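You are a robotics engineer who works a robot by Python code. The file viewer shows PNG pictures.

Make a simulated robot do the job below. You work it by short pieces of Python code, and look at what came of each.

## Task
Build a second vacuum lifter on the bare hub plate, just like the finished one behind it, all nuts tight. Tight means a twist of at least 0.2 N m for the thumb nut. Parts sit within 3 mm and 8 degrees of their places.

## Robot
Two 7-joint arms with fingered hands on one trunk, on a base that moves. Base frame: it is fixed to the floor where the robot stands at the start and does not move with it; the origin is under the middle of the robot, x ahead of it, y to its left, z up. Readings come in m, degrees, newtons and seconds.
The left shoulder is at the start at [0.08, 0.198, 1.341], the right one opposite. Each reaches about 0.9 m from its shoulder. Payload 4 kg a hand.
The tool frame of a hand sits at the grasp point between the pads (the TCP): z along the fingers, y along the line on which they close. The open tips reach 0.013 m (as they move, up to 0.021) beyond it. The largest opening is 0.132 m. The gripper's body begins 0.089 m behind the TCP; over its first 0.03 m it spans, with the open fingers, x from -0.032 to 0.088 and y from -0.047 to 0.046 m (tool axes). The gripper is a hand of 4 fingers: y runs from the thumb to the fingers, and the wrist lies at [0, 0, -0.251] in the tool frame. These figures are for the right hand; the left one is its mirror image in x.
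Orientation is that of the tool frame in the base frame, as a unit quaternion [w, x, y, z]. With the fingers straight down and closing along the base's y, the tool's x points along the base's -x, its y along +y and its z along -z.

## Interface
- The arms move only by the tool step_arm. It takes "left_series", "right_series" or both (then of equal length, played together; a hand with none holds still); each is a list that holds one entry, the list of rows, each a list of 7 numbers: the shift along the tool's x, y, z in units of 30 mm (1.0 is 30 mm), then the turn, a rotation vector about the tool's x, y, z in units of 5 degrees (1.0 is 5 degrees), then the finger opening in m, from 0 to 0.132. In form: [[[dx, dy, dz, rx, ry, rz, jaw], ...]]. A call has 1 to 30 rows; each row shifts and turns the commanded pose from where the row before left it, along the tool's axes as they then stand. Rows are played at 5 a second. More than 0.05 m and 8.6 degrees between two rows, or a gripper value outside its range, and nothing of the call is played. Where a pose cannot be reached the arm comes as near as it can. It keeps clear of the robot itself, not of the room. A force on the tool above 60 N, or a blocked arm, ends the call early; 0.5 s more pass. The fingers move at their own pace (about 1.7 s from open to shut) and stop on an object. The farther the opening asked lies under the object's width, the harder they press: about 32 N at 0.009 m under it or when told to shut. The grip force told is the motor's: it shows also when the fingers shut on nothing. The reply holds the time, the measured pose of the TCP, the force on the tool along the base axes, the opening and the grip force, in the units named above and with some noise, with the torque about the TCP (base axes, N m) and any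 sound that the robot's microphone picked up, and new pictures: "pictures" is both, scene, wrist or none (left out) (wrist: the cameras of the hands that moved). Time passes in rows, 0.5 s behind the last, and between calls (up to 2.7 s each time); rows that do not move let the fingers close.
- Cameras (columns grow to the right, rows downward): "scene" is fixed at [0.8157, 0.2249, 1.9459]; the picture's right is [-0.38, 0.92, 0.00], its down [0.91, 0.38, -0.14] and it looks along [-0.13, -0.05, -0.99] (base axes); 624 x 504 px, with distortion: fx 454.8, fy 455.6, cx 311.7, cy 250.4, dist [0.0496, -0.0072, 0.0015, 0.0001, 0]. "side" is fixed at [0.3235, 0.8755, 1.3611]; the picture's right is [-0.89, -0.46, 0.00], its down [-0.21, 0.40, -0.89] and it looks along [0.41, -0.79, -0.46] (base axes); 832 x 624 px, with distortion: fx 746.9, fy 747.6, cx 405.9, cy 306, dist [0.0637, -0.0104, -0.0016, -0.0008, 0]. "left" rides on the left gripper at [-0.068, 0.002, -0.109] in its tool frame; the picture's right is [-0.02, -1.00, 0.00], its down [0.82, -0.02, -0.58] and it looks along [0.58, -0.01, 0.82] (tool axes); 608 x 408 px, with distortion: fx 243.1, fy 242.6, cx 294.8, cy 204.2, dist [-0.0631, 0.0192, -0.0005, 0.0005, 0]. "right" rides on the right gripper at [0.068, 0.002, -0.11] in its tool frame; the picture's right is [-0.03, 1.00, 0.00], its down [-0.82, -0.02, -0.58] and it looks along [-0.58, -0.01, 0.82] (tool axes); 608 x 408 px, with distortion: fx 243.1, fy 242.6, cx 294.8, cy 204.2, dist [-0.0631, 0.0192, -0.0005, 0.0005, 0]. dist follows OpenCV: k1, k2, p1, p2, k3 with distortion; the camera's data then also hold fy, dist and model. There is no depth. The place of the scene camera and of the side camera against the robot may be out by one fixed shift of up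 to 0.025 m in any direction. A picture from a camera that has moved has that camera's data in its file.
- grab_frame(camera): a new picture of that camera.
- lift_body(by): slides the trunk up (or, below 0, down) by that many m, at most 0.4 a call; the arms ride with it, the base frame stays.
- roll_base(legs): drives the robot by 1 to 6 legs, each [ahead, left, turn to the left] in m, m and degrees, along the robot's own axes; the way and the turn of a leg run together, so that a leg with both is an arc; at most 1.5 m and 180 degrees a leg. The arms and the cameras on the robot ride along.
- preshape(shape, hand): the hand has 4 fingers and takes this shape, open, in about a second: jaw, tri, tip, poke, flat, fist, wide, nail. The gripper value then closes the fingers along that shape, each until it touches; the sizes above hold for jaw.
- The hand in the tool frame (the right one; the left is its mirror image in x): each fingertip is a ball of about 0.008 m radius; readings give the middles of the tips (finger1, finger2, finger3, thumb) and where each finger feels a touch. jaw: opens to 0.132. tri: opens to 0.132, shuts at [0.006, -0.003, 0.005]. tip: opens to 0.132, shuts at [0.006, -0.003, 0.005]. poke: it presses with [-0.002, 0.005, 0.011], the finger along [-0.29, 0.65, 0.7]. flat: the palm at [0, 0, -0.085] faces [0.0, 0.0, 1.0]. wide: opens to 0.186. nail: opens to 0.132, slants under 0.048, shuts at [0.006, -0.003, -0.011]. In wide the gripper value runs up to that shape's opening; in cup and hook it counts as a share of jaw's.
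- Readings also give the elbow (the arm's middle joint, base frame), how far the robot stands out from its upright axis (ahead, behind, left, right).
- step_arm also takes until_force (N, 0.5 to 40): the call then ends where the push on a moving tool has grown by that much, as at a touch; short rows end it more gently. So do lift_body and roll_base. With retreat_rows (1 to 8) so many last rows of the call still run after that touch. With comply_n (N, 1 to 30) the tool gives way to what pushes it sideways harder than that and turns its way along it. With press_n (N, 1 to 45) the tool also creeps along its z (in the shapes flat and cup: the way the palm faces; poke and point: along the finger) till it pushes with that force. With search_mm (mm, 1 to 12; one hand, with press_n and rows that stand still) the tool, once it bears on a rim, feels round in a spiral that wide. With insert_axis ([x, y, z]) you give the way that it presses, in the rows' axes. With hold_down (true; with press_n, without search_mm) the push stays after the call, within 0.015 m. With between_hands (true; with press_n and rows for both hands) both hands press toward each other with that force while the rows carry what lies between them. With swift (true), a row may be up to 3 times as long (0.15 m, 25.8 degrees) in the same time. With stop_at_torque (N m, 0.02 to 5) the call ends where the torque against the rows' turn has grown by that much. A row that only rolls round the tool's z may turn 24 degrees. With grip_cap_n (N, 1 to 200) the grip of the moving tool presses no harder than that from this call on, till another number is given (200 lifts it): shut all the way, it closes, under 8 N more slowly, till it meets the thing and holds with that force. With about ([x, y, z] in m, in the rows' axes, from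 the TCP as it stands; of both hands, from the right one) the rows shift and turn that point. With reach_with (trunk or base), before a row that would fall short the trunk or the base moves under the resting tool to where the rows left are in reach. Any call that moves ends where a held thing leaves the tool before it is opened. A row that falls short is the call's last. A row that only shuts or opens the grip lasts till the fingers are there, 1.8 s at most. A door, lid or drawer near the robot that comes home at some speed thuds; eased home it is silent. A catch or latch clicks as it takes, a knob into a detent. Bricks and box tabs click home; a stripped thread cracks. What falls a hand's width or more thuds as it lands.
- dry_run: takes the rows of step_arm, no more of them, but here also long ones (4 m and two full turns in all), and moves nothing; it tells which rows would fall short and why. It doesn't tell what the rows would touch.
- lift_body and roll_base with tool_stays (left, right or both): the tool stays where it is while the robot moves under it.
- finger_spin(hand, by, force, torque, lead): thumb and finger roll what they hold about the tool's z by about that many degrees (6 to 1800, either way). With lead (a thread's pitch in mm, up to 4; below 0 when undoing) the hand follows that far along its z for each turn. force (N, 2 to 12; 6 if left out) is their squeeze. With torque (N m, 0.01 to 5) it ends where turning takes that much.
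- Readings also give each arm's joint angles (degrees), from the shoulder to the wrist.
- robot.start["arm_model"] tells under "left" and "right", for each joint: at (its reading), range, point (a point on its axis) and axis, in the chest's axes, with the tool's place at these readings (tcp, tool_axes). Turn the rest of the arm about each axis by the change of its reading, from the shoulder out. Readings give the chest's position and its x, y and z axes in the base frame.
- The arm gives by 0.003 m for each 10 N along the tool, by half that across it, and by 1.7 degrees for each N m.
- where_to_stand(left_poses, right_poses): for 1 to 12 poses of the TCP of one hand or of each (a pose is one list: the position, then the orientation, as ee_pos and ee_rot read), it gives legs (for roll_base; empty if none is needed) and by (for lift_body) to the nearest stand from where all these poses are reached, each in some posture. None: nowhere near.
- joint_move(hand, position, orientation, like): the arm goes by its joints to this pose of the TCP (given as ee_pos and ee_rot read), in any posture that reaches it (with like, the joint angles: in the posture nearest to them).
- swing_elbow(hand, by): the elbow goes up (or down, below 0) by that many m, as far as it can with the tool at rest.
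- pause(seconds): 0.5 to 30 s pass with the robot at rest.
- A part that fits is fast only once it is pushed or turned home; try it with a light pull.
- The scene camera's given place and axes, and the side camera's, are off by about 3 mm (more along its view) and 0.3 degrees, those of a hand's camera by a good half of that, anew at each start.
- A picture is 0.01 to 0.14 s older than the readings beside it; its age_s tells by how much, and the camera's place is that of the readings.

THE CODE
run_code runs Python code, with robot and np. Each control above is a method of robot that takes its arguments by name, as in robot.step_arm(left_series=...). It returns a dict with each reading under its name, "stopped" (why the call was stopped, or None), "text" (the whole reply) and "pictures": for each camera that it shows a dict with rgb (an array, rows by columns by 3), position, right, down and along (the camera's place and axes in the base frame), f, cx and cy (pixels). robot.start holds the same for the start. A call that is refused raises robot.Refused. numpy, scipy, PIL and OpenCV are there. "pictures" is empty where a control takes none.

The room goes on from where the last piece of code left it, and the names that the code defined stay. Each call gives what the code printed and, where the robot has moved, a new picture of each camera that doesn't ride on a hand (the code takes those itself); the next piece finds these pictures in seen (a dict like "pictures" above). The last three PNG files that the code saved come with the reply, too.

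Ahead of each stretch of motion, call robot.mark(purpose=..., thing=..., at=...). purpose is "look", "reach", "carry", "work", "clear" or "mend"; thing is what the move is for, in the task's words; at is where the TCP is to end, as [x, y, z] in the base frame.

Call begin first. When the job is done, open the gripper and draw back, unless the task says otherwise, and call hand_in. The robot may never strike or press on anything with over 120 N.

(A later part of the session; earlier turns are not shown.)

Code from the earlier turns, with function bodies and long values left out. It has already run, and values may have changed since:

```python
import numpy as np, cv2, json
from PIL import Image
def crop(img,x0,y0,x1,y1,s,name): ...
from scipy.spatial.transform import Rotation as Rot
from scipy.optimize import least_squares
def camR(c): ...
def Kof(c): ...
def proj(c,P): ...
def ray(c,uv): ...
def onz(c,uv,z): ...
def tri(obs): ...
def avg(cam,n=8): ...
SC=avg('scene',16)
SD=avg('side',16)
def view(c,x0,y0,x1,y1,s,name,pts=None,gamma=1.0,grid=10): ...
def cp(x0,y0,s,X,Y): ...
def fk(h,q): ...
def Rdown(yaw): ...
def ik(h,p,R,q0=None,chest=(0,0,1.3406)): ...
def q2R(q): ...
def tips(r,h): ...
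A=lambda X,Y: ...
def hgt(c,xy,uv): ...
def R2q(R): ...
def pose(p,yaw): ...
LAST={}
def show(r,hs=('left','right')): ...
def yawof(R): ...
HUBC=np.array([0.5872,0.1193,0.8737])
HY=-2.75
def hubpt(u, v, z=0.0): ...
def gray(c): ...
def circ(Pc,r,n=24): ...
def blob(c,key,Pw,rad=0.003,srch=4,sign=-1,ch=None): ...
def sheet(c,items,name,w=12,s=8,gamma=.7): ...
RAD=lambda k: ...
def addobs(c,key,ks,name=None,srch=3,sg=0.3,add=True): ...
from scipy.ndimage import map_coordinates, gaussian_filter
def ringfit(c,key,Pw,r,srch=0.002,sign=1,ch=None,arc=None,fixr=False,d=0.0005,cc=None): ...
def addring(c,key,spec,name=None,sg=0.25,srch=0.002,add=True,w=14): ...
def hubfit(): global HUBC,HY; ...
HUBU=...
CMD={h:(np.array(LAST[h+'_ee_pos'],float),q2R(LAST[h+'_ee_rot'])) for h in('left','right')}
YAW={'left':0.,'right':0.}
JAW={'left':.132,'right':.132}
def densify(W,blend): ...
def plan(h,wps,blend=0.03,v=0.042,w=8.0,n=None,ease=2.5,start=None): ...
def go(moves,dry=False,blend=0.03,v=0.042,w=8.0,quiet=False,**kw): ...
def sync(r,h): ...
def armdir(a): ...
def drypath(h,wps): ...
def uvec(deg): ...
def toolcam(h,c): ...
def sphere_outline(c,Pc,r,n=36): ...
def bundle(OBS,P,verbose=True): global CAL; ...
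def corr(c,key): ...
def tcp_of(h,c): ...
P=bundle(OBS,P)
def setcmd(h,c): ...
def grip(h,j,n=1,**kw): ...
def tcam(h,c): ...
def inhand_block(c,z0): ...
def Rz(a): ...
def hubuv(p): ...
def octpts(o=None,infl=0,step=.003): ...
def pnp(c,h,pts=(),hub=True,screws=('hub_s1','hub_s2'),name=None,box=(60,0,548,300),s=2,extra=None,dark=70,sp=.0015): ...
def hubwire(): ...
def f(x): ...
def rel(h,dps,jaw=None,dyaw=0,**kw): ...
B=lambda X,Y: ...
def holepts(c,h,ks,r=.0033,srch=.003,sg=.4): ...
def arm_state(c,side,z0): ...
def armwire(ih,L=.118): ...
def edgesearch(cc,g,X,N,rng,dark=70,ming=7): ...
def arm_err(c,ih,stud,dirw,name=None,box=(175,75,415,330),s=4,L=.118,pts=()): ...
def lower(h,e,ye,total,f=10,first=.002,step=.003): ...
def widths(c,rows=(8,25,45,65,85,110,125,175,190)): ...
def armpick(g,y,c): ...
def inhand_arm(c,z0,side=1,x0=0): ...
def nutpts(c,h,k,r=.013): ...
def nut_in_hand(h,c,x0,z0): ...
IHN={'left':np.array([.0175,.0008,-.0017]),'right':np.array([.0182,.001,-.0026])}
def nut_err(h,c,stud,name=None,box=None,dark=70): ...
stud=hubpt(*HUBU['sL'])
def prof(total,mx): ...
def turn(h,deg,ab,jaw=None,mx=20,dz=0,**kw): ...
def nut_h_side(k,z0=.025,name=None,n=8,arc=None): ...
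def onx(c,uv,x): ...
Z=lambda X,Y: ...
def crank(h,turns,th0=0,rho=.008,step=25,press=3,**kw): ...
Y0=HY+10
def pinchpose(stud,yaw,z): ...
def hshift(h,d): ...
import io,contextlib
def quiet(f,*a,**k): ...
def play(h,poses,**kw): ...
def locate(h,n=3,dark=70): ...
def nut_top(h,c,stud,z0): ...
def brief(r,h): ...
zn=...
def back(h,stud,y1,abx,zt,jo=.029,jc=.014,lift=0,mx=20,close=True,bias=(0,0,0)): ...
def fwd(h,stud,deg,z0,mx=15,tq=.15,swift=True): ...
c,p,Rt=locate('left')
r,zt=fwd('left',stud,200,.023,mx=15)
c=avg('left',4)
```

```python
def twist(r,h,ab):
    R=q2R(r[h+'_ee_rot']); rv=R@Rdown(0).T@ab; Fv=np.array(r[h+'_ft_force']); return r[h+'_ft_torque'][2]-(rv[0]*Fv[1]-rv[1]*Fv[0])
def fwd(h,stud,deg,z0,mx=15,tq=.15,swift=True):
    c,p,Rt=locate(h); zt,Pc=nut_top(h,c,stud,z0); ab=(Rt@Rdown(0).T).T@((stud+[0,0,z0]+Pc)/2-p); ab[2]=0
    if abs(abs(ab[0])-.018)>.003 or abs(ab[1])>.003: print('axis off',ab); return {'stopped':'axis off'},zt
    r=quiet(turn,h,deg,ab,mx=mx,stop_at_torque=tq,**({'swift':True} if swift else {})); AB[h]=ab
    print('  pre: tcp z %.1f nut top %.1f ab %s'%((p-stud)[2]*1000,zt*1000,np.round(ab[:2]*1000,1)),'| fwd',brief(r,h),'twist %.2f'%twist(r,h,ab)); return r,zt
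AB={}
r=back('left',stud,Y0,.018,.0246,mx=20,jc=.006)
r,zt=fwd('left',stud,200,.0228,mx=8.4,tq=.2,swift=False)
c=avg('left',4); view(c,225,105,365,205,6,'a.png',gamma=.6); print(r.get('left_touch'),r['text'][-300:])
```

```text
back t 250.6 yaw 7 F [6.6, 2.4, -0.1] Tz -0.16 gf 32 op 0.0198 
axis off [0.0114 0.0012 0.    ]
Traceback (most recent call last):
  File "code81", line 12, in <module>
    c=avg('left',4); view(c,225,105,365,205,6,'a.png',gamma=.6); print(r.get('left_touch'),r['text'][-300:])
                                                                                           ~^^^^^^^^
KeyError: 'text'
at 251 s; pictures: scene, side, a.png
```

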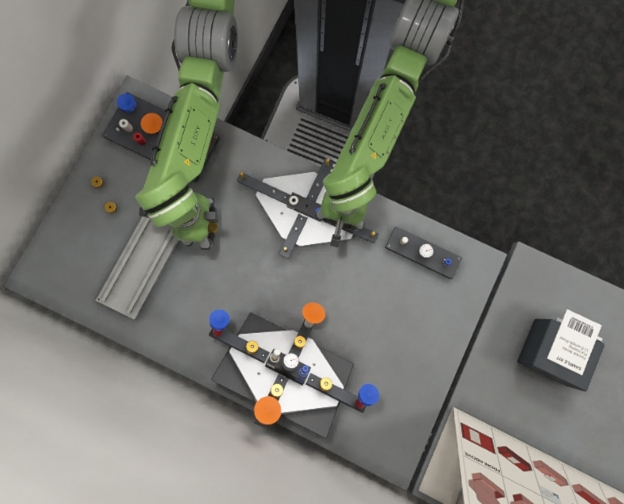

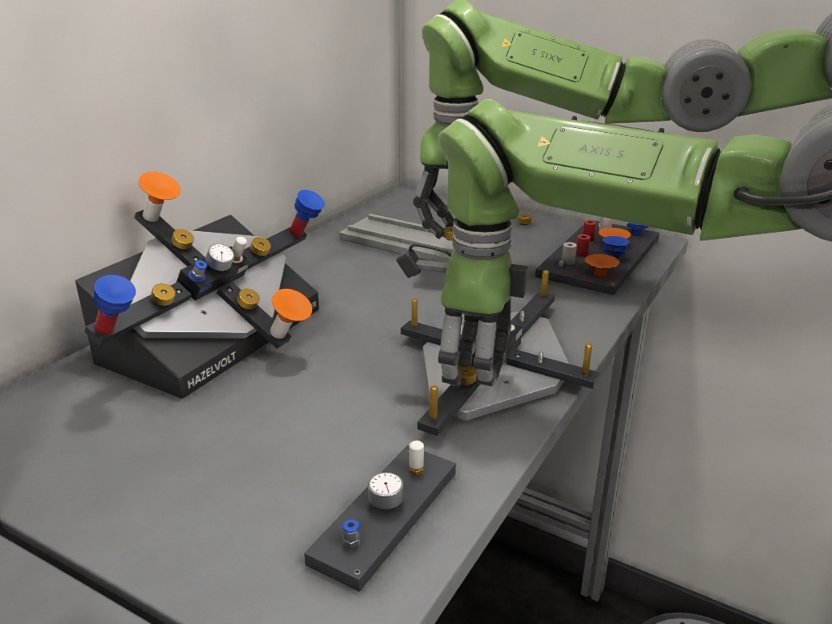

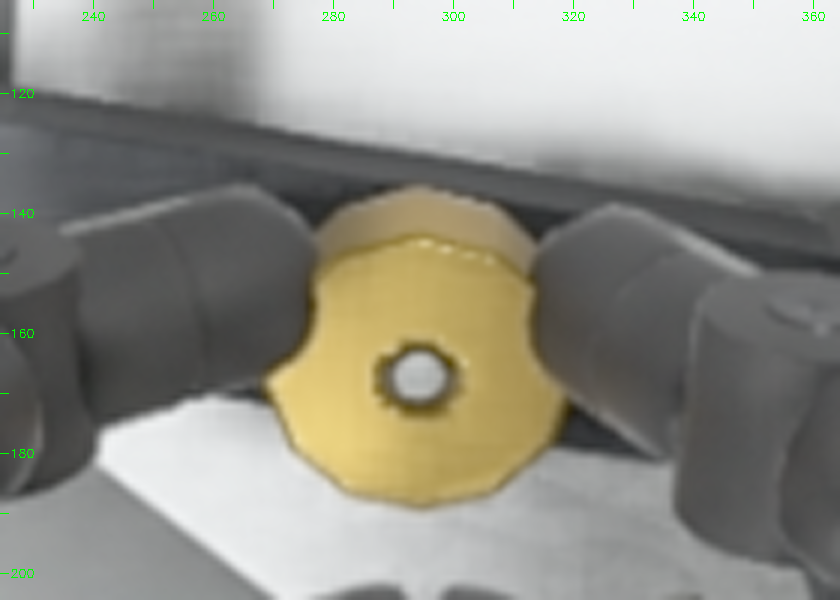

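```python
def center(h,stud,abx,zt,z0,jc,jo=.029,pre=False):
    if pre: r=play(h,[(CMD[h][0],CMD[h][1],jo)]*2)
    c,p,Rt=locate(h); Rw=Rt@Rdown(0).T; zn,Pc=nut_top(h,c,stud,z0); ax=(stud+[0,0,z0]+Pc)/2; ax[2]=stud[2]+zt
    d=ax-Rw@np.array([abx,.0004,0])-p; p0,R0=CMD[h]; n=1 if np.linalg.norm(d)<.003 else 2
    r=play(h,[(p0+d*(i+1)/n,R0,jo) for i in range(n)]+[(p0+d,R0,jc)]*2); print('  centre d',np.round(d*1000,1),brief(r,h)); return r
r=center('left',stud,.018,.0246,.0228,.006,pre=True)
r,zt=fwd('left',stud,200,.0228,mx=8.4,tq=.2,swift=False)
c=avg('left',4); view(c,225,105,365,205,6,'a.png',gamma=.6); print(r.get('left_touch'))
```

```text
centre d [-5.6  0.2  0.4] t 253.9 yaw 7 F [-1.6, -0.6, 1.2] Tz 0.00 gf 24 op 0.0172 
  pre: tcp z 25.0 nut top 23.6 ab [20.4  0.6] | fwd t 256.7 yaw -40 F [-1.5, 1.6, -0.3] Tz 0.04 gf 0 op 0.0062 stopped in row 8 (left hand): the held thing left the tool; the commanded pose is now the measured one twist 0.03
[[-0.0243, 0.0094, 0.0052], None, None, None]
at 257 s; pictures: scene, side, a.png
```

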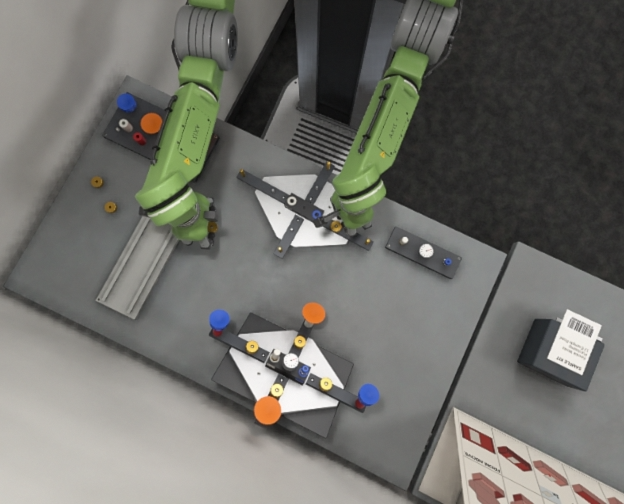

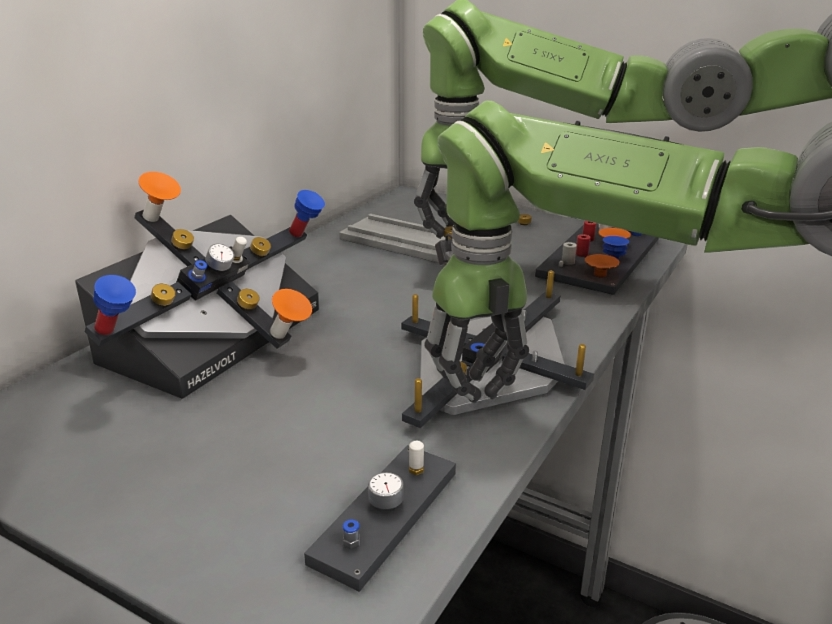

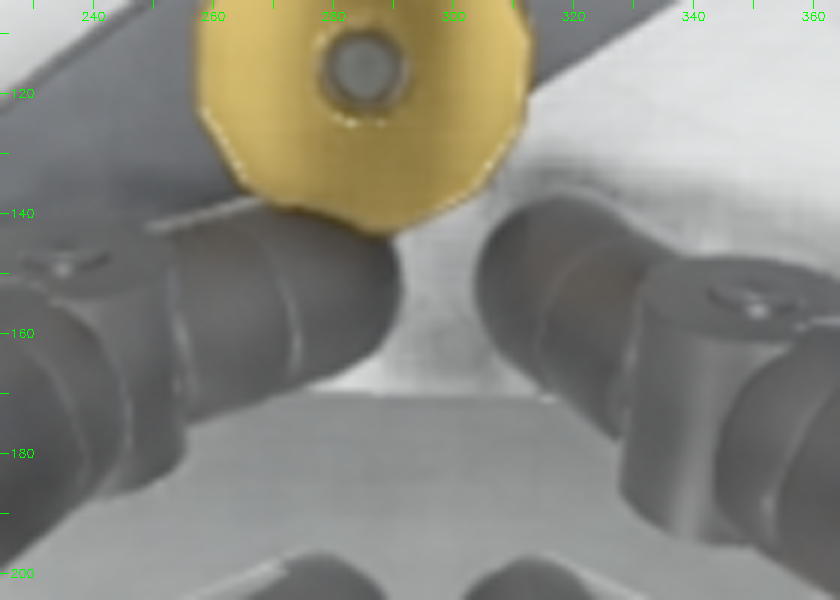

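```python
HUB0=(HUBC.copy(),HY)
def sethub(x,y,a):
    global HUBC,HY
    HUBC=np.array([x,y,HUBC[2]]); HY=a
    P['hub_s1']=hubpt(-.048,.0359);P['hub_s2']=hubpt(.048,-.0359)
    P['B_w']=hubpt(-.0331,0,.0235);P['B_m']=hubpt(0,0,.0235);P['B_b']=hubpt(.0331,0,.0235)
def hubtrack(rngs=(6,3,2,1.5),name=None,n=4,init=None):
    cs=[(avg('scene',n),corr(SC,'scene')),(avg('side',n),corr(SD,'side'))]; x=np.array([HUBC[0],HUBC[1],HY] if init is None else init,float); x_in=np.array([HUBC[0],HUBC[1],HY])
    for rng in rngs:
        sethub(*x); X,N=octpts(); EE=[(cc,edgesearch(cc,gray(c),X,N,rng,60,6)) for c,cc in cs]; EE=[e for e in EE if e[1]]
        def f(x):
            sethub(*x); X,N=octpts()
            return np.concatenate([((proj(cc,X[[e[0] for e in E]])-[e[1] for e in E])*[e[2] for e in E]).sum(1) for cc,E in EE])
        s=least_squares(f,x,x_scale=[1e-3,1e-3,.5],loss='cauchy',f_scale=max(.25,rng/6)); x=s.x
    sethub(*x); print('hub',np.round(x,4),'moved',np.round((x-x_in)*[1000,1000,1],2),'edges',[len(E) for _,E in EE],'med %.2f'%np.median(np.abs(s.fun)))
    if name:
        X,_=octpts(); X=np.vstack([X[::2],[P[k] for k in('hub_s1','hub_s2','B_w','B_m','B_b')]])
        a=view(cs[0][0],230,150,390,270,4,None,pts=proj(cs[0][1],X),gamma=.8,grid=0); b=view(cs[1][0],400,300,600,420,4,None,pts=proj(cs[1][1],X),gamma=.8,grid=0)
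        Image.fromarray(np.hstack([a,b])).save(name)
    return cs
sc=corr(SC,'scene'); w=onz(sc,(292,200.5),.8978); b=onz(sc,(317,214),.8978); print(w,b)
cs=hubtrack(name='a.png',init=[(w[0]+b[0])/2,(w[1]+b[1])/2,np.degrees(np.arctan2(-(b-w)[0],(b-w)[1]))],rngs=(3,2,1.5))
print(HUB0)
L22=avg('left',4); E=pnp(L22,'left',name='b.png',box=(0,0,608,330),s=2)
```

```text
[0.5887 0.0859 0.8978] [0.5959 0.1517 0.8978]
hub [ 0.5932  0.1178 -7.5182] moved [ 5.82 -3.48 -4.91] edges [130, 78] med 0.06
(array([0.5874, 0.1213, 0.8743]), np.float64(-2.611558431117365))
pnp d [0.29 0.77 0.09] [-0.03  0.03  0.04] infl -0.14 edges 39 med 0.08 pts [-0.6 -0.6]
at 257 s; pictures: a.png, b.png
```

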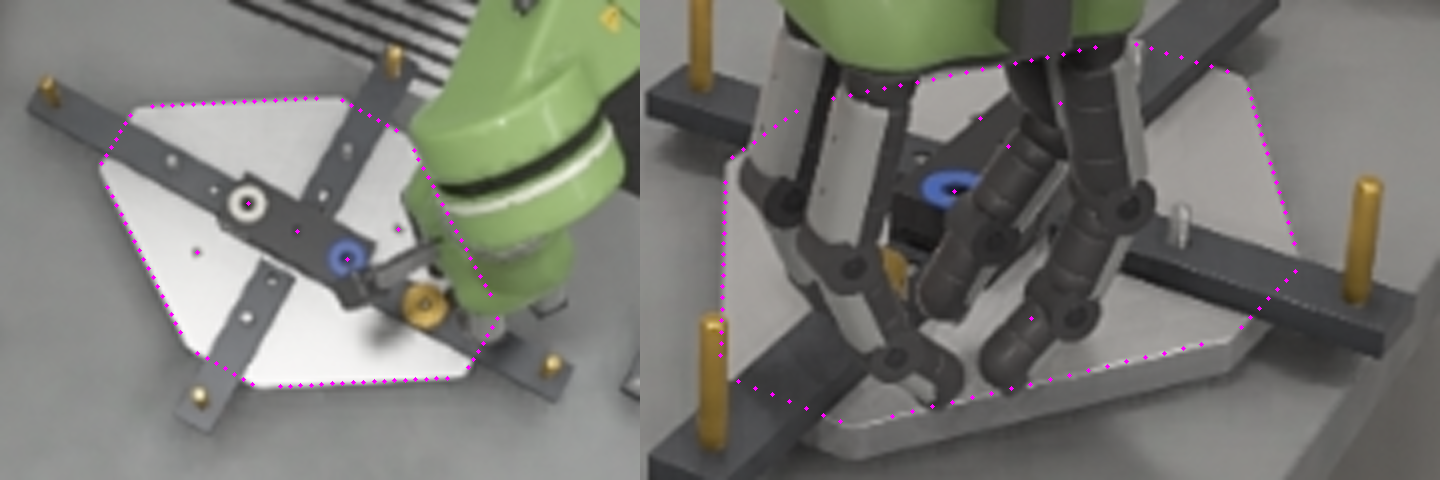

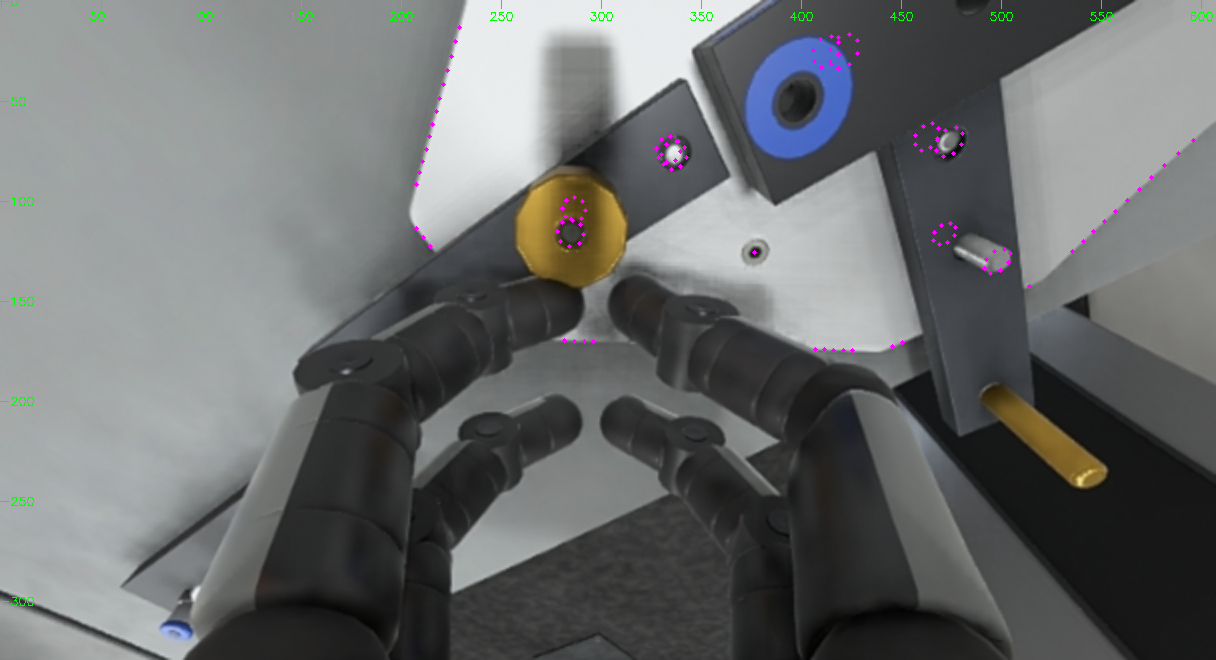

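```python
def nut_phase(h,c,cen):
    """direction (hand frame, deg mod 30) of a flat's normal"""
    tc=tcam(h,c); im=c['rgbf']; g=im[...,0]-im[...,2]; th=np.radians(np.arange(0,360,2.)); rr=np.arange(.0110,.0146,.0001)
    X=cen[0]+np.outer(np.cos(th),rr);Y=cen[1]+np.outer(np.sin(th),rr); uv=proj(tc,np.c_[X.ravel(),Y.ravel(),np.full(X.size,cen[2])])
    G=map_coordinates(g,[uv[:,1],uv[:,0]],order=3).reshape(X.shape); d=np.clip(-np.gradient(G,axis=1),0,None)**2; re=(d*rr).sum(1)/(d.sum(1)+1e-9)
    away=np.cos(th)*np.sign(cen[0]-tc['position'][0])>-0.1
    A=np.c_[np.ones_like(th),np.cos(th),np.sin(th),np.cos(2*th),np.sin(2*th),np.cos(12*th),np.sin(12*th)][away]; co=np.linalg.lstsq(A,re[away],rcond=None)[0]
    corner=np.degrees(np.arctan2(co[6],co[5]))/12; return (corner+15+15)%30-15,np.hypot(co[5],co[6])*1000
def nutview(h,k,abx,ztop,track=True):
    if track: quiet(hubtrack,(4,2,1.5),None,3)
    stud=hubpt(*HUBU[k]); c,p,Rt=locate(h); Rw=Rt@Rdown(0).T; pr=Rw.T@(stud+[0,0,ztop]-p)
    b,rb,qb=ringfit(c,h,pr,.0127,.003,sign=-1,ch=(1,0,-1),cc=tcam(h,c)); ph,am=nut_phase(h,c,b)
    print('  hub %.4f %.4f %.2f | tcp z %.1f nut in hand %s (by hub %s) flat %.0f (%.2f)'%(HUBC[0],HUBC[1],HY,(p-stud)[2]*1000,np.round(b[:2]*1000,1),np.round(pr[:2]*1000,1),ph,am))
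    return dict(c=c,p=p,Rw=Rw,b=b,ph=ph,stud=stud,z=(p-stud)[2])
def adjust(h,v,abx,zt,dyaw=0,jo=.029):
    p0,R0=CMD[h]; Rw1=Rz(dyaw)@v['Rw']; d=v['Rw']@np.array([v['b'][0],v['b'][1],0])-Rw1@np.array([abx,.0004,0]); d[2]=zt-v['z']
    n=int(max(np.ceil(np.linalg.norm(d)/.005),np.ceil(abs(dyaw)/7),1))
    r=play(h,[(p0+d*(i+1)/n,Rz(dyaw*(i+1)/n)@R0,jo) for i in range(n)]); YAW[h]+=dyaw; print('  adjust',np.round(d*1000,1),round(dyaw,1),brief(r,h)); return r
robot.mark(purpose='mend',thing='thumb nut on the left long arm',at=[float(x) for x in hubpt(.0853,0,.024)])
print(YAW['left']); CMD['left']=(CMD['left'][0],Rdown(YAW['left']))
r=play('left',[(CMD['left'][0],CMD['left'][1],.029)])
v=nutview('left','sL',.0184,.0225)
r=adjust('left',v,.0184,.0245,dyaw=v['ph'])
v=nutview('left','sL',.0184,.0225)
view(v['c'],225,105,365,205,6,'a.png',gamma=.6,pts=proj(tcam('left',v['c']),circ(v['b'],.0127)))
```

```text
-40.243362636377185
  hub 0.5934 0.1176 -7.72 | tcp z 26.2 nut in hand [36.2  6.3] (by hub [36.3  6.4]) flat -2 (0.12)
  adjust [17.7 -6.6 -1.7] -1.6 t 258.8 yaw -42 F [0.6, 0.6, 0.6] Tz 0.01 gf 0 op 0.0287 
  hub 0.5933 0.1178 -7.76 | tcp z 25.5 nut in hand [18.6  0.8] (by hub [19.1  0.9]) flat 1 (0.12)
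at 259 s; pictures: scene, side, a.png
```

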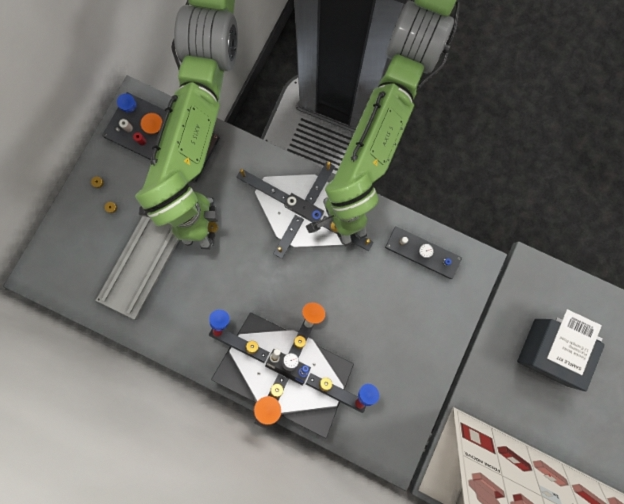

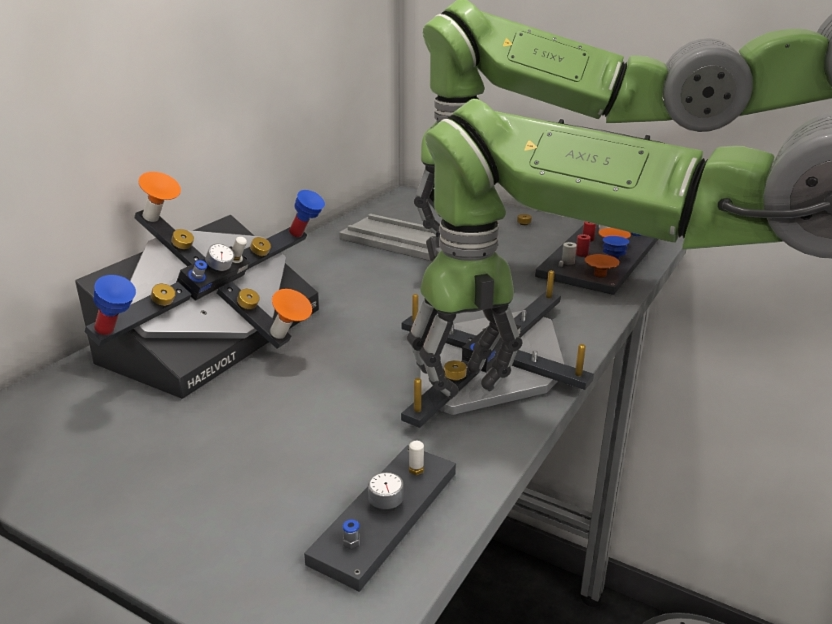

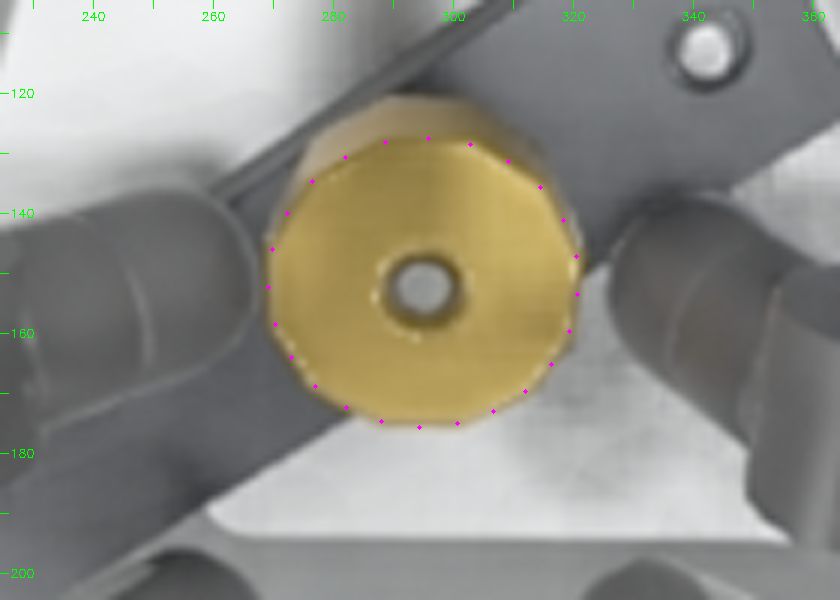

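```python
robot.mark(purpose='work',thing='thumb nut on the left long arm',at=[float(x) for x in hubpt(.0853,0,.024)])
p0,R0=CMD['left']; p1=p0+hshift('left',[.0003,.0004])+[0,0,-.0013]
r=play('left',[(p1,R0,.029),(p1,R0,.010),(p1,R0,.010)]); print(brief(r,'left'),r.get('left_touch'))
v=nutview('left','sL',.0184,.0225)
ab=np.array([v['b'][0],v['b'][1],0]); ia=view(v['c'],245,115,345,195,5,None,gamma=.6)
if abs(ab[0]-.0184)<.0013:
    r=quiet(turn,'left',120,ab,mx=6,stop_at_torque=.15,press_n=3); print(brief(r,'left'),'twist %.2f'%twist(r,'left',ab),r.get('left_touch'))
    v=nutview('left','sL',.0184,.0225)
    Image.fromarray(np.hstack([ia,view(v['c'],245,115,345,195,5,None,gamma=.6)])).save('a.png')
```

```text
t 260.1 yaw -42 F [-0.2, -1.2, 2.6] Tz 0.07 gf 29 op 0.0180  [[-0.0183, 0.0128, 0.0053], None, None, [-0.0177, -0.0122, 0.0053]]
  hub 0.5932 0.1179 -7.68 | tcp z 23.9 nut in hand [18.   0.7] (by hub [18.5  0.7]) flat 8 (0.01)
t 261.3 yaw -51 F [-1.0, -1.1, 2.0] Tz 0.11 gf 28 op 0.0176 stopped in row 4 (left hand): the torque grew by the amount asked; the commanded pose is now the measured one twist 0.14 [[-0.0186, 0.0129, 0.0053], None, None, [-0.0182, -0.0129, 0.0049]]
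  hub 0.5931 0.1180 -7.63 | tcp z 23.5 nut in hand [18.2  0.9] (by hub [18.6  1. ]) flat 11 (0.06)
at 261 s; pictures: scene, side, a.png
```

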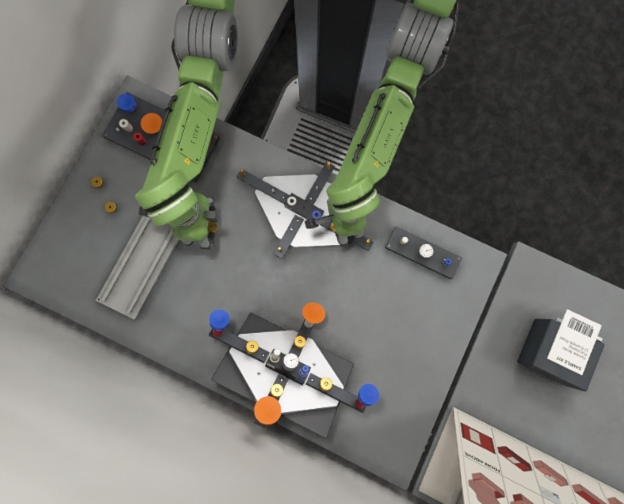

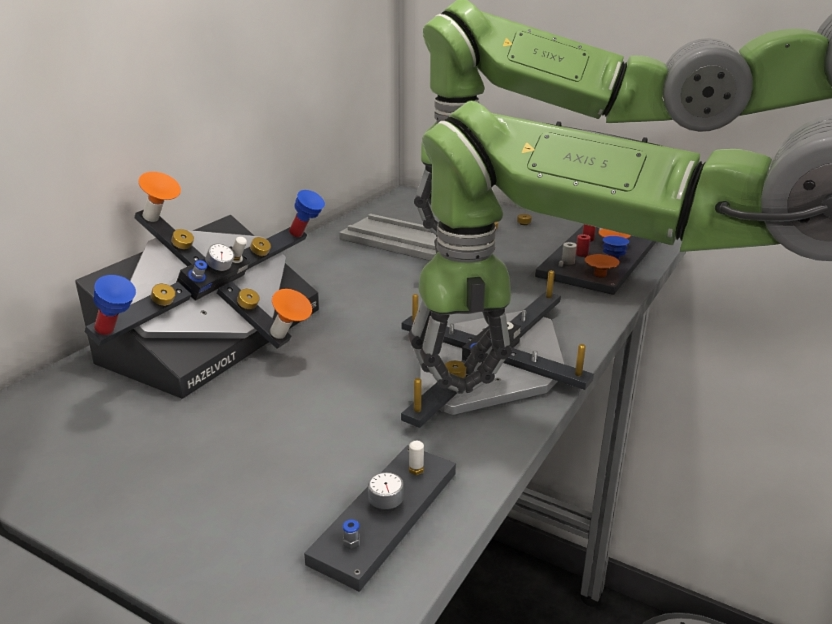

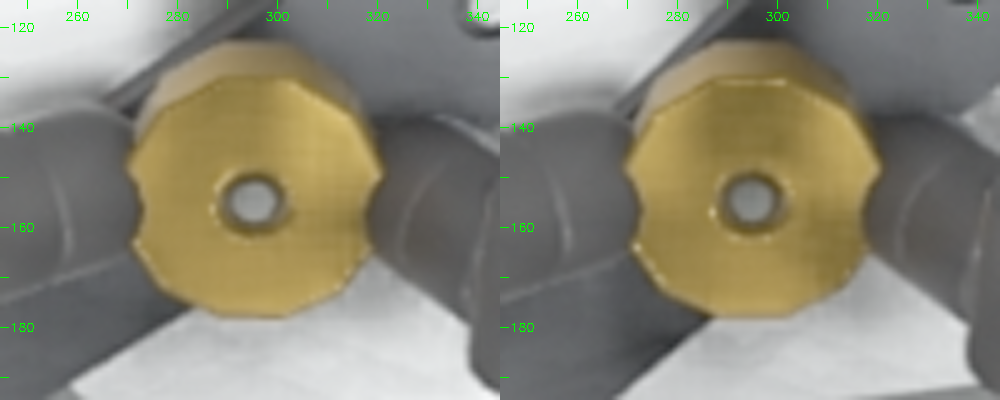

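```python
def tighten(h,k,ab,deg=8,press=4):
    j=JAW[h]; about=[float(x) for x in Rdown(0).T@ab]; n=max(2,int(np.ceil(deg/4)))
    rows=[[0,0,0,0,0,deg/n/5,j]]*n
    r=robot.step_arm(**{h+'_series':[rows]},about=about,press_n=press,stop_at_torque=.3); y=yawof(q2R(r[h+'_ee_rot'])); YAW[h]=y+360*round((YAW[h]-y)/360) if r['stopped'] else YAW[h]-deg
    CMD[h]=(np.array(r[h+'_ee_pos'],float),Rdown(YAW[h])); LAST.update({k_:v_ for k_,v_ in r.items() if k_!='pictures'})
    tw=twist(r,h,ab); print(brief(r,h),'twist %.2f'%tw,r.get(h+'_touch')); return r,tw
ims=[]
for i in range(3):
    r,tw=tighten('left','sL',ab); v=nutview('left','sL',.0184,.0225); ims.append(view(v['c'],255,115,335,190,5,None,gamma=.6))
    if tw>.3 or r['stopped'] or abs(v['b'][0]-.0184)>.0015: break
Image.fromarray(np.hstack(ims)).save('a.png'); print(r['text'][-250:])
```

```text
t 262.2 yaw -58 F [-4.0, -0.6, 4.4] Tz 0.33 gf 28 op 0.0176  twist 0.40 [[-0.0189, 0.0127, 0.0055], None, None, [-0.0187, -0.0119, 0.0049]]
  hub 0.5931 0.1180 -7.62 | tcp z 23.7 nut in hand [18.3  0.7] (by hub [18.4  0.8]) flat 11 (0.14)
wn, up): [-0.784, 0.056]
robot x, y, heading: [0.1611, 0.0173, -0.3]
stands out: [0.624, 0.275, 0.275, 0.28]
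chest position: [0.1648, 0.0196, 1.3751]
chest axes: [[1.0, -0.0001, -0.0013], [0.0001, 1.0, 0.0001], [0.0013, -0.0001, 1.0]]
stops so far: 1
at 262 s; pictures: scene, side, a.png
```

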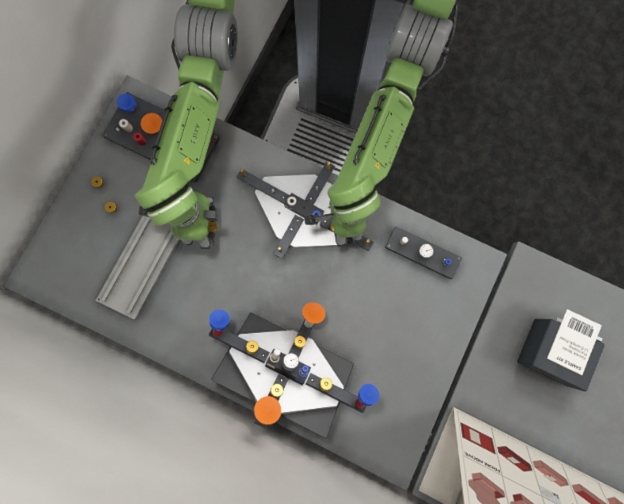

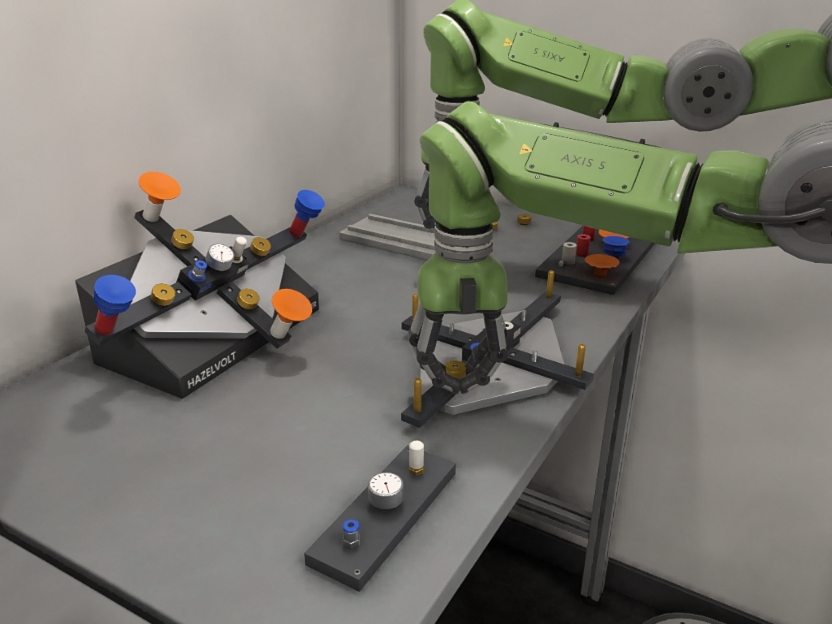

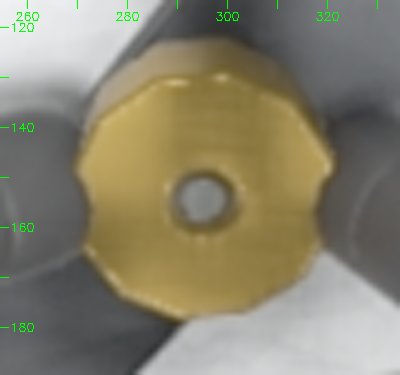

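```python
TIGHT={'sL':0.40}
robot.mark(purpose='clear',thing='thumb nut on the left long arm',at=[0.60,0.37,0.96])
r=play('left',[(CMD['left'][0],CMD['left'][1],.030)]*2)
cs=hubtrack((3,1.5))
c=avg('right',4); a,b,_=nut_in_hand('right',c,.0182,-.0026); IHN['right']=b.copy(); print(LAST['right_ee_pos'],LAST['right_touch'])
sync(LAST,'right'); CMD['right']=(CMD['right'][0],Rdown(YAW['right']))
stud=hubpt(*HUBU['sF']); yt=HY+90; tn=stud+[0,0,.038]-Rz(yt)@IHN['right']
pl=CMD['left'][0]
mv={'left':[(pl+[0,0,.06],YAW['left']-5,.03),([.61,.38,.965],HY-80,.032)],'right':[(tn+[0,0,.045],yt,0),(tn,yt,0)]}
r=go(mv,dry=True,blend=.025,v=.03)
if 'every row' in r['text']:
    robot.mark(purpose='carry',thing='thumb nut for the far short arm',at=[float(x) for x in tn])
    r=go(mv,blend=.025,v=.03)
    c=avg('right',6); e=nut_err('right',c,stud,'a.png')
```

```text
hub [ 0.5933  0.1178 -7.7954] moved [ 0.19 -0.21 -0.17] edges [122, 70] med 0.09
right hole [18.28  0.88 -2.6 ] 3.25 6.5 outer [18.07  0.9  -2.6 ] 12.64 4.1
[0.7283, -0.0602, 0.9588] [None, [-0.0179, 0.0132, 0.0041], [-0.0187, -0.0112, 0.0051], None]
10 rows: every row is in reach
left fingertips at the last pose, as now bent (base frame): [[0.634, 0.362, 0.958], [0.631, 0.398, 0.959], [0.588, 0.396, 0.959], [0.588, 0.359, 0.959]]
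right fingertips at the last pose, as now bent (base frame): [[0.64, 0.076, 0.91], [0.633, 0.113, 0.909], [0.668, 0.108, 0.909], [0.65, 0.073, 0.91]]
t 267.5 stopped None
  left [0.6117 0.3792 0.9636] yaw -87.89 tilt [-0.17  0.48] F [0.2, -0.3, -0.2] T [-0.01, 0.0, -0.01] op 0.0326 gf 0.1 q [23.5, -24.7, 86.7, 42.5, 47.6, -131.7, 26.6]
  right [0.6497 0.0917 0.9127] yaw 82.30 tilt [-0.26 -0.23] F [1.3, -0.6, -0.4] T [0.01, -0.04, 0.05] op 0.0052 gf 13.6 q [-33.8, 9.7, 41.1, 52.4, 132.9, 130.0, -5.6]
  >> right_touch: [-, [-0.0179, 0.0123, 0.0032], [-0.0183, -0.0119, 0.0049], -] | left joints allow a turn about the tool's z of: [220.0, -150.0] | right joints allow a turn about the tool's z of: [180.0, -180.0] | stops so far: 1
  err mm [ 1.7 -0.8 -1.4] rows 10
  err mm [ 0.5 -0.2 -2.2] rows 10
pnp d [-0.77 -0.8   2.41] [-0.02 -0.   -0.07] infl -0.07 edges 77 med 0.06 pts [ 0.  -0.1]
right hole [18.33  0.63 -2.6 ] 3.15 2.7 outer [15.2   1.24 -2.6 ] 14.67 2.4
tcp [0.6495 0.091  0.9146] yaw 82.2 tilt [-0.3791 -0.2167] nut top - stud base mm [-0.52 -3.78 37.67]
at 267 s; pictures: scene, side, a.png
```

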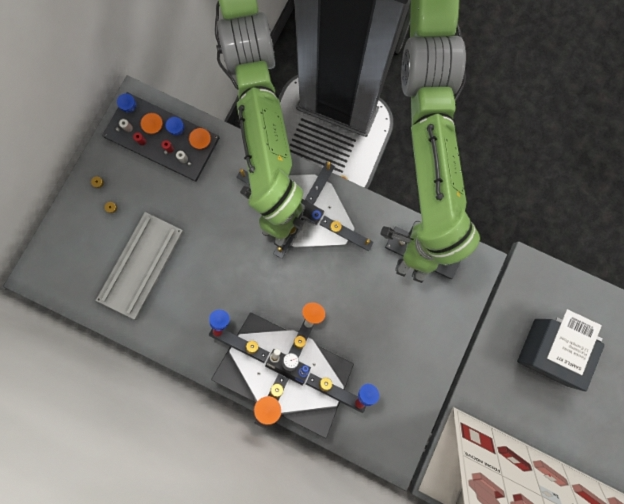

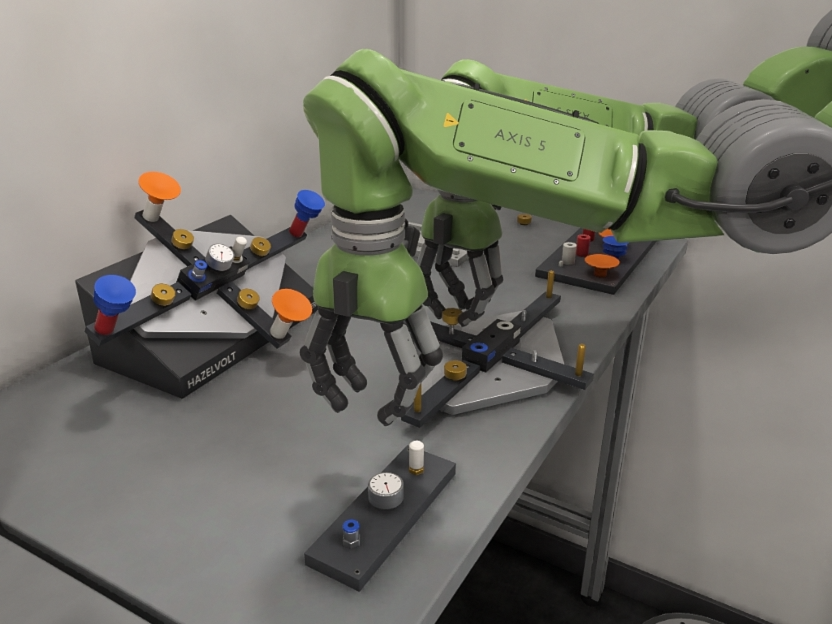

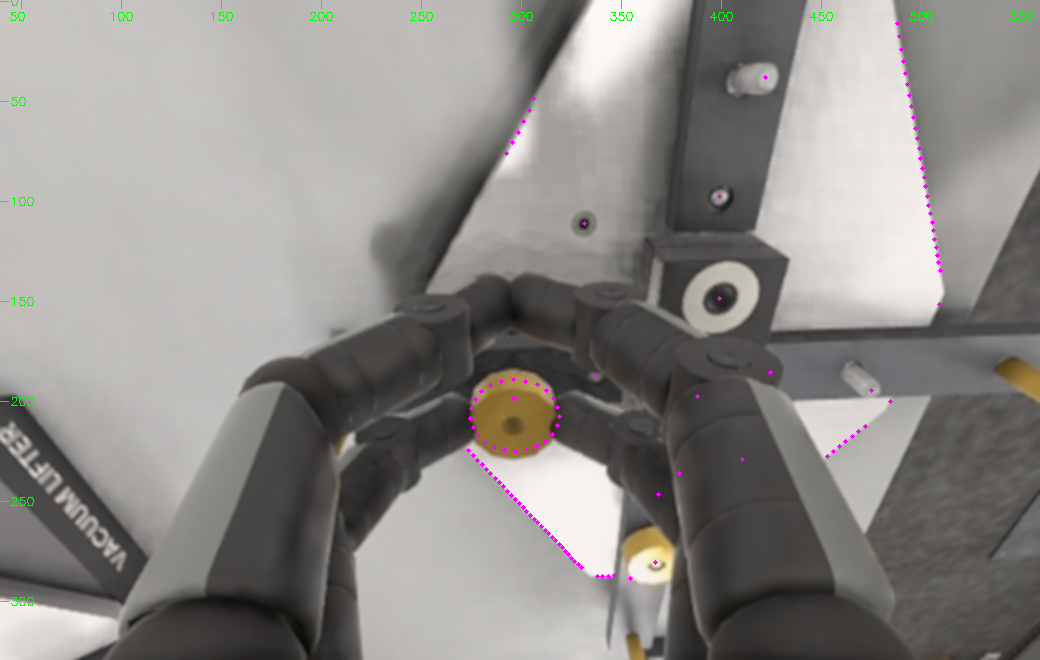

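```python
import inspect
IHN['right']=np.array([.0182,.0008,-.0026])
hubtrack((4,2,1.5))
def nut_in_hand2(h,c,x0,y0,z0,srch=.0012):
    tc=tcam(h,c); a,ra,qa=ringfit(c,h,np.array([x0,y0,z0]),.0033,srch,cc=tc); b,rb,qb=ringfit(c,h,np.array([x0,y0,z0]),.0127,srch,sign=-1,ch=(1,0,-1),cc=tc)
    print(h,'hole',np.round(a*1000,2),round(ra*1000,2),round(qa,1),'outer',np.round(b*1000,2),round(rb*1000,2),round(qb,1)); return a,b
c=avg('right',4); E=pnp(c,'right'); a,b=nut_in_hand2('right',c,*IHN['right'])
p,Rt=tcp_of('right',c); stud=hubpt(*HUBU['sF'])
for nm,x in (('hole',a),('outer',b),('IHN',IHN['right'])):
    print(nm,np.round((p+Rt@Rdown(0).T@x-stud)*1000,2))
cc=corr(c,'right')
view(c,150,60,460,300,3,'a.png',pts=np.vstack([proj(tcam('right',c),circ(b,.0127)),proj(tcam('right',c),circ(a,.0033,10)),proj(cc,[stud+[0,0,.022],stud+[0,0,.01]])]),grid=50,gamma=.8)
print(p,yawof(Rt))
```

```text
hub [ 0.5927  0.1191 -7.848 ] moved [-0.66  1.24 -0.05] edges [104, 68] med 0.13
pnp d [-1.52  0.35  2.39] [-0.01 -0.   -0.12] infl -0.06 edges 77 med 0.06 pts [ 0.1 -0.1]
right hole [18.32  0.64 -2.6 ] 3.14 2.7 outer [17.11  0.93 -2.6 ] 13.08 2.4
hole [ 0.49 -0.8  37.66]
outer [ 0.04 -1.96 37.67]
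IHN [ 0.31 -0.9  37.66]
[0.6488 0.0921 0.9146] 82.18628443021171
at 267 s; pictures: a.png
```

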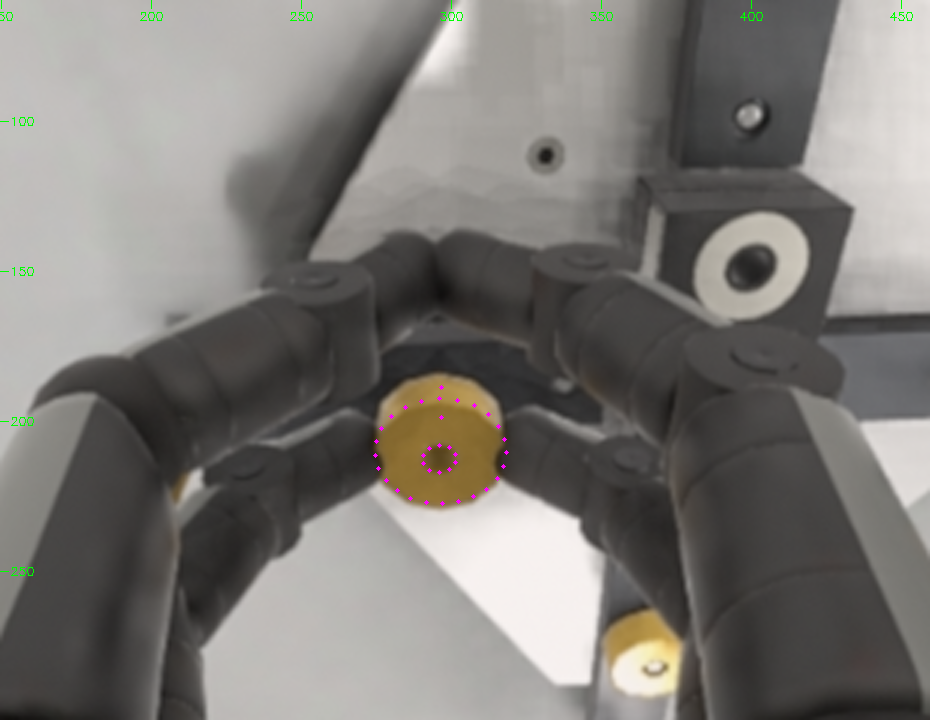

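```python
IHN['right']=np.array([.0183,.0007,-.0026])
def nerr(h,stud,name=None,dark=70,n=3):
    c=avg(h,n); E=quiet(pnp,c,h,dark=dark); p,Rt=tcp_of(h,c); e=p+Rt@Rdown(0).T@IHN[h]-stud
    print('tcp',np.round(p,4),'yaw %.1f'%yawof(Rt),'err mm',np.round(e*1000,2)); return e,c
stud=hubpt(*HUBU['sF'])
robot.mark(purpose='carry',thing='thumb nut for the far arm',at=[.6485,.093,.9035])
e=np.array([.00045,-.00083,0])
rel('right',[[-e[0]*.85,-e[1]*.85,-.002]],until_force=2.5)
e,c=nerr('right',stud)
if np.hypot(*e[:2])<.0007:
    r=lower('right',e*.8,0,.011,f=2.5,first=.001,step=.002)
    e,c=nerr('right',stud)
view(c,150,60,460,300,3,'a.png',grid=50,gamma=.8)
```

```text
t 268.0 stopped None
  right [0.6489 0.0928 0.9111] yaw 82.30 tilt [-0.26 -0.23] F [-0.5, -0.8, -0.5] T [-0.06, -0.01, -0.02] op 0.0052 gf 13.3 q [-33.9, 10.1, 40.5, 52.2, 133.3, 129.4, -5.0]
  >> right_touch: [-, [-0.0178, 0.0129, 0.0045], [-0.0187, -0.0122, 0.0053], -] | right joints allow a turn about the tool's z of: [180.0, -180.0] | stops so far: 1
tcp [0.649  0.0931 0.9129] yaw 82.1 err mm [ 0.7   0.17 35.95]
at 268 s; pictures: scene, side, a.png
```

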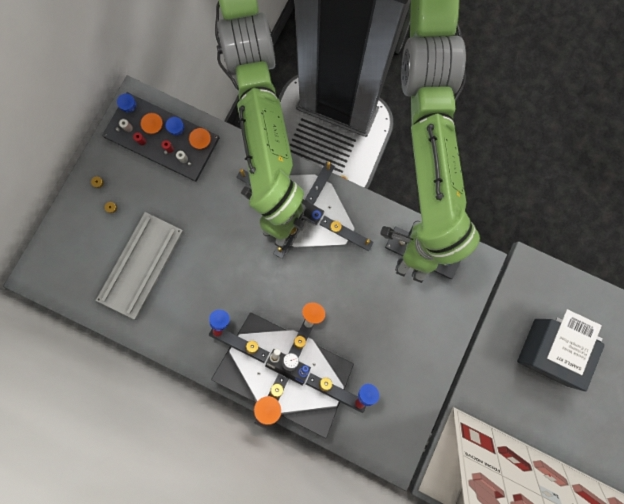

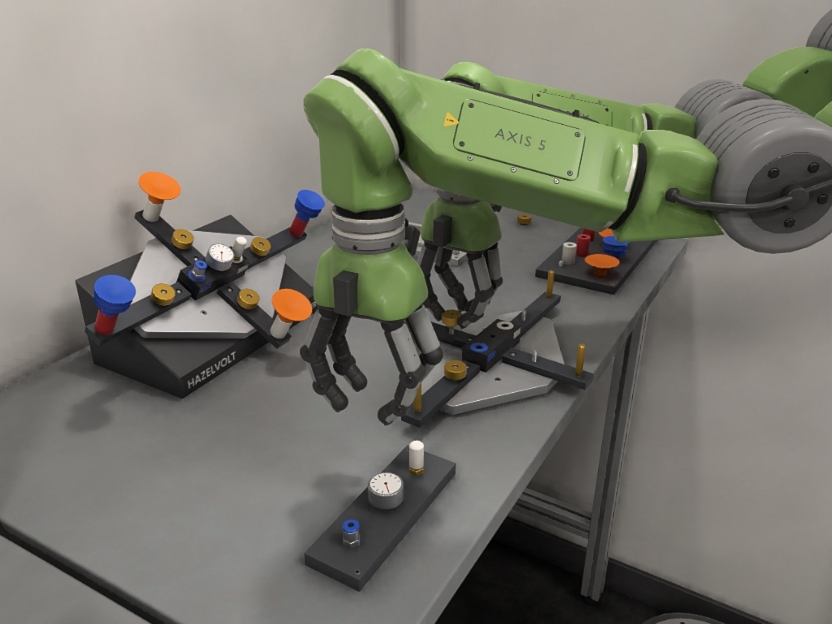

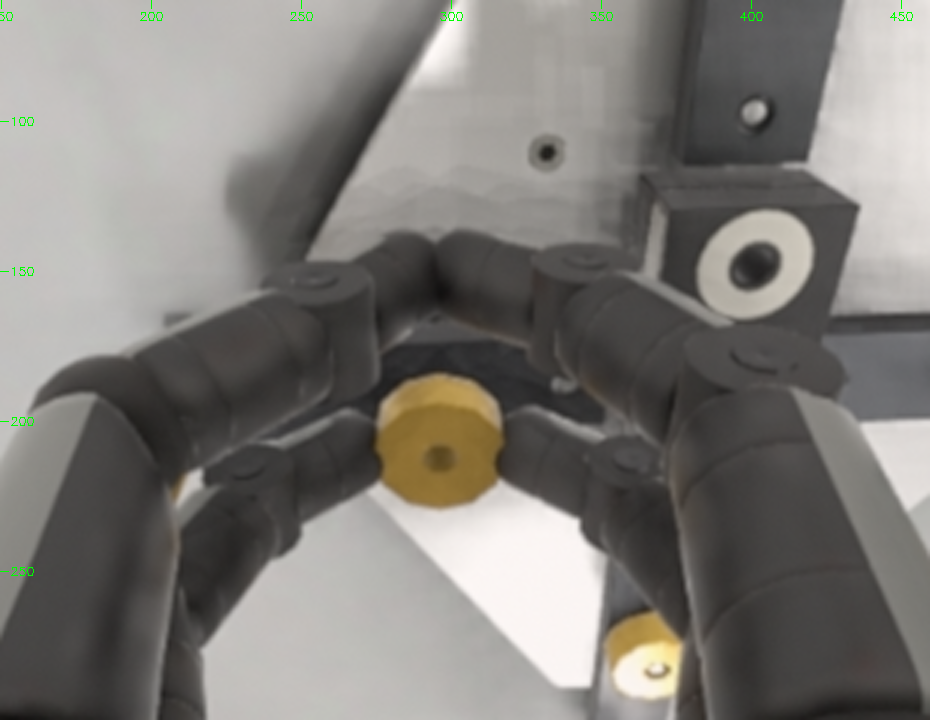

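```python
r=lower('right',e*.9,0,.011,f=2.5,first=.001,step=.002)
e,c=nerr('right',stud)
view(c,150,60,460,300,3,'a.png',grid=50,gamma=.8)
```

```text
t 270.2 stopped stopped in row 7 (right hand): the force on the tool changed by as much as was asked; the commanded pose now lies on the row's line, as far along as the tool got
  right [0.6478 0.0931 0.9034] yaw 82.30 tilt [-0.26 -0.23] F [1.8, 2.6, -0.1] T [0.0, -0.03, -0.02] op 0.0054 gf 14.1 q [-33.9, 10.0, 39.3, 52.6, 134.4, 127.8, -4.0]
  >> right_touch: [-, [-0.0182, 0.0119, 0.0043], [-0.0194, -0.0124, 0.0047], -] | right joints allow a turn about the tool's z of: [180.0, -180.0] | stops so far: 1 | stopped in row 7 (right hand): the force on the tool changed by as much as was asked; the commanded pose now lies on the row's line, as far along as the tool got
  went down mm 7.7
tcp [0.6482 0.0934 0.9037] yaw 82.1 err mm [-0.19  0.5  26.74]
at 270 s; pictures: scene, side, a.png
```

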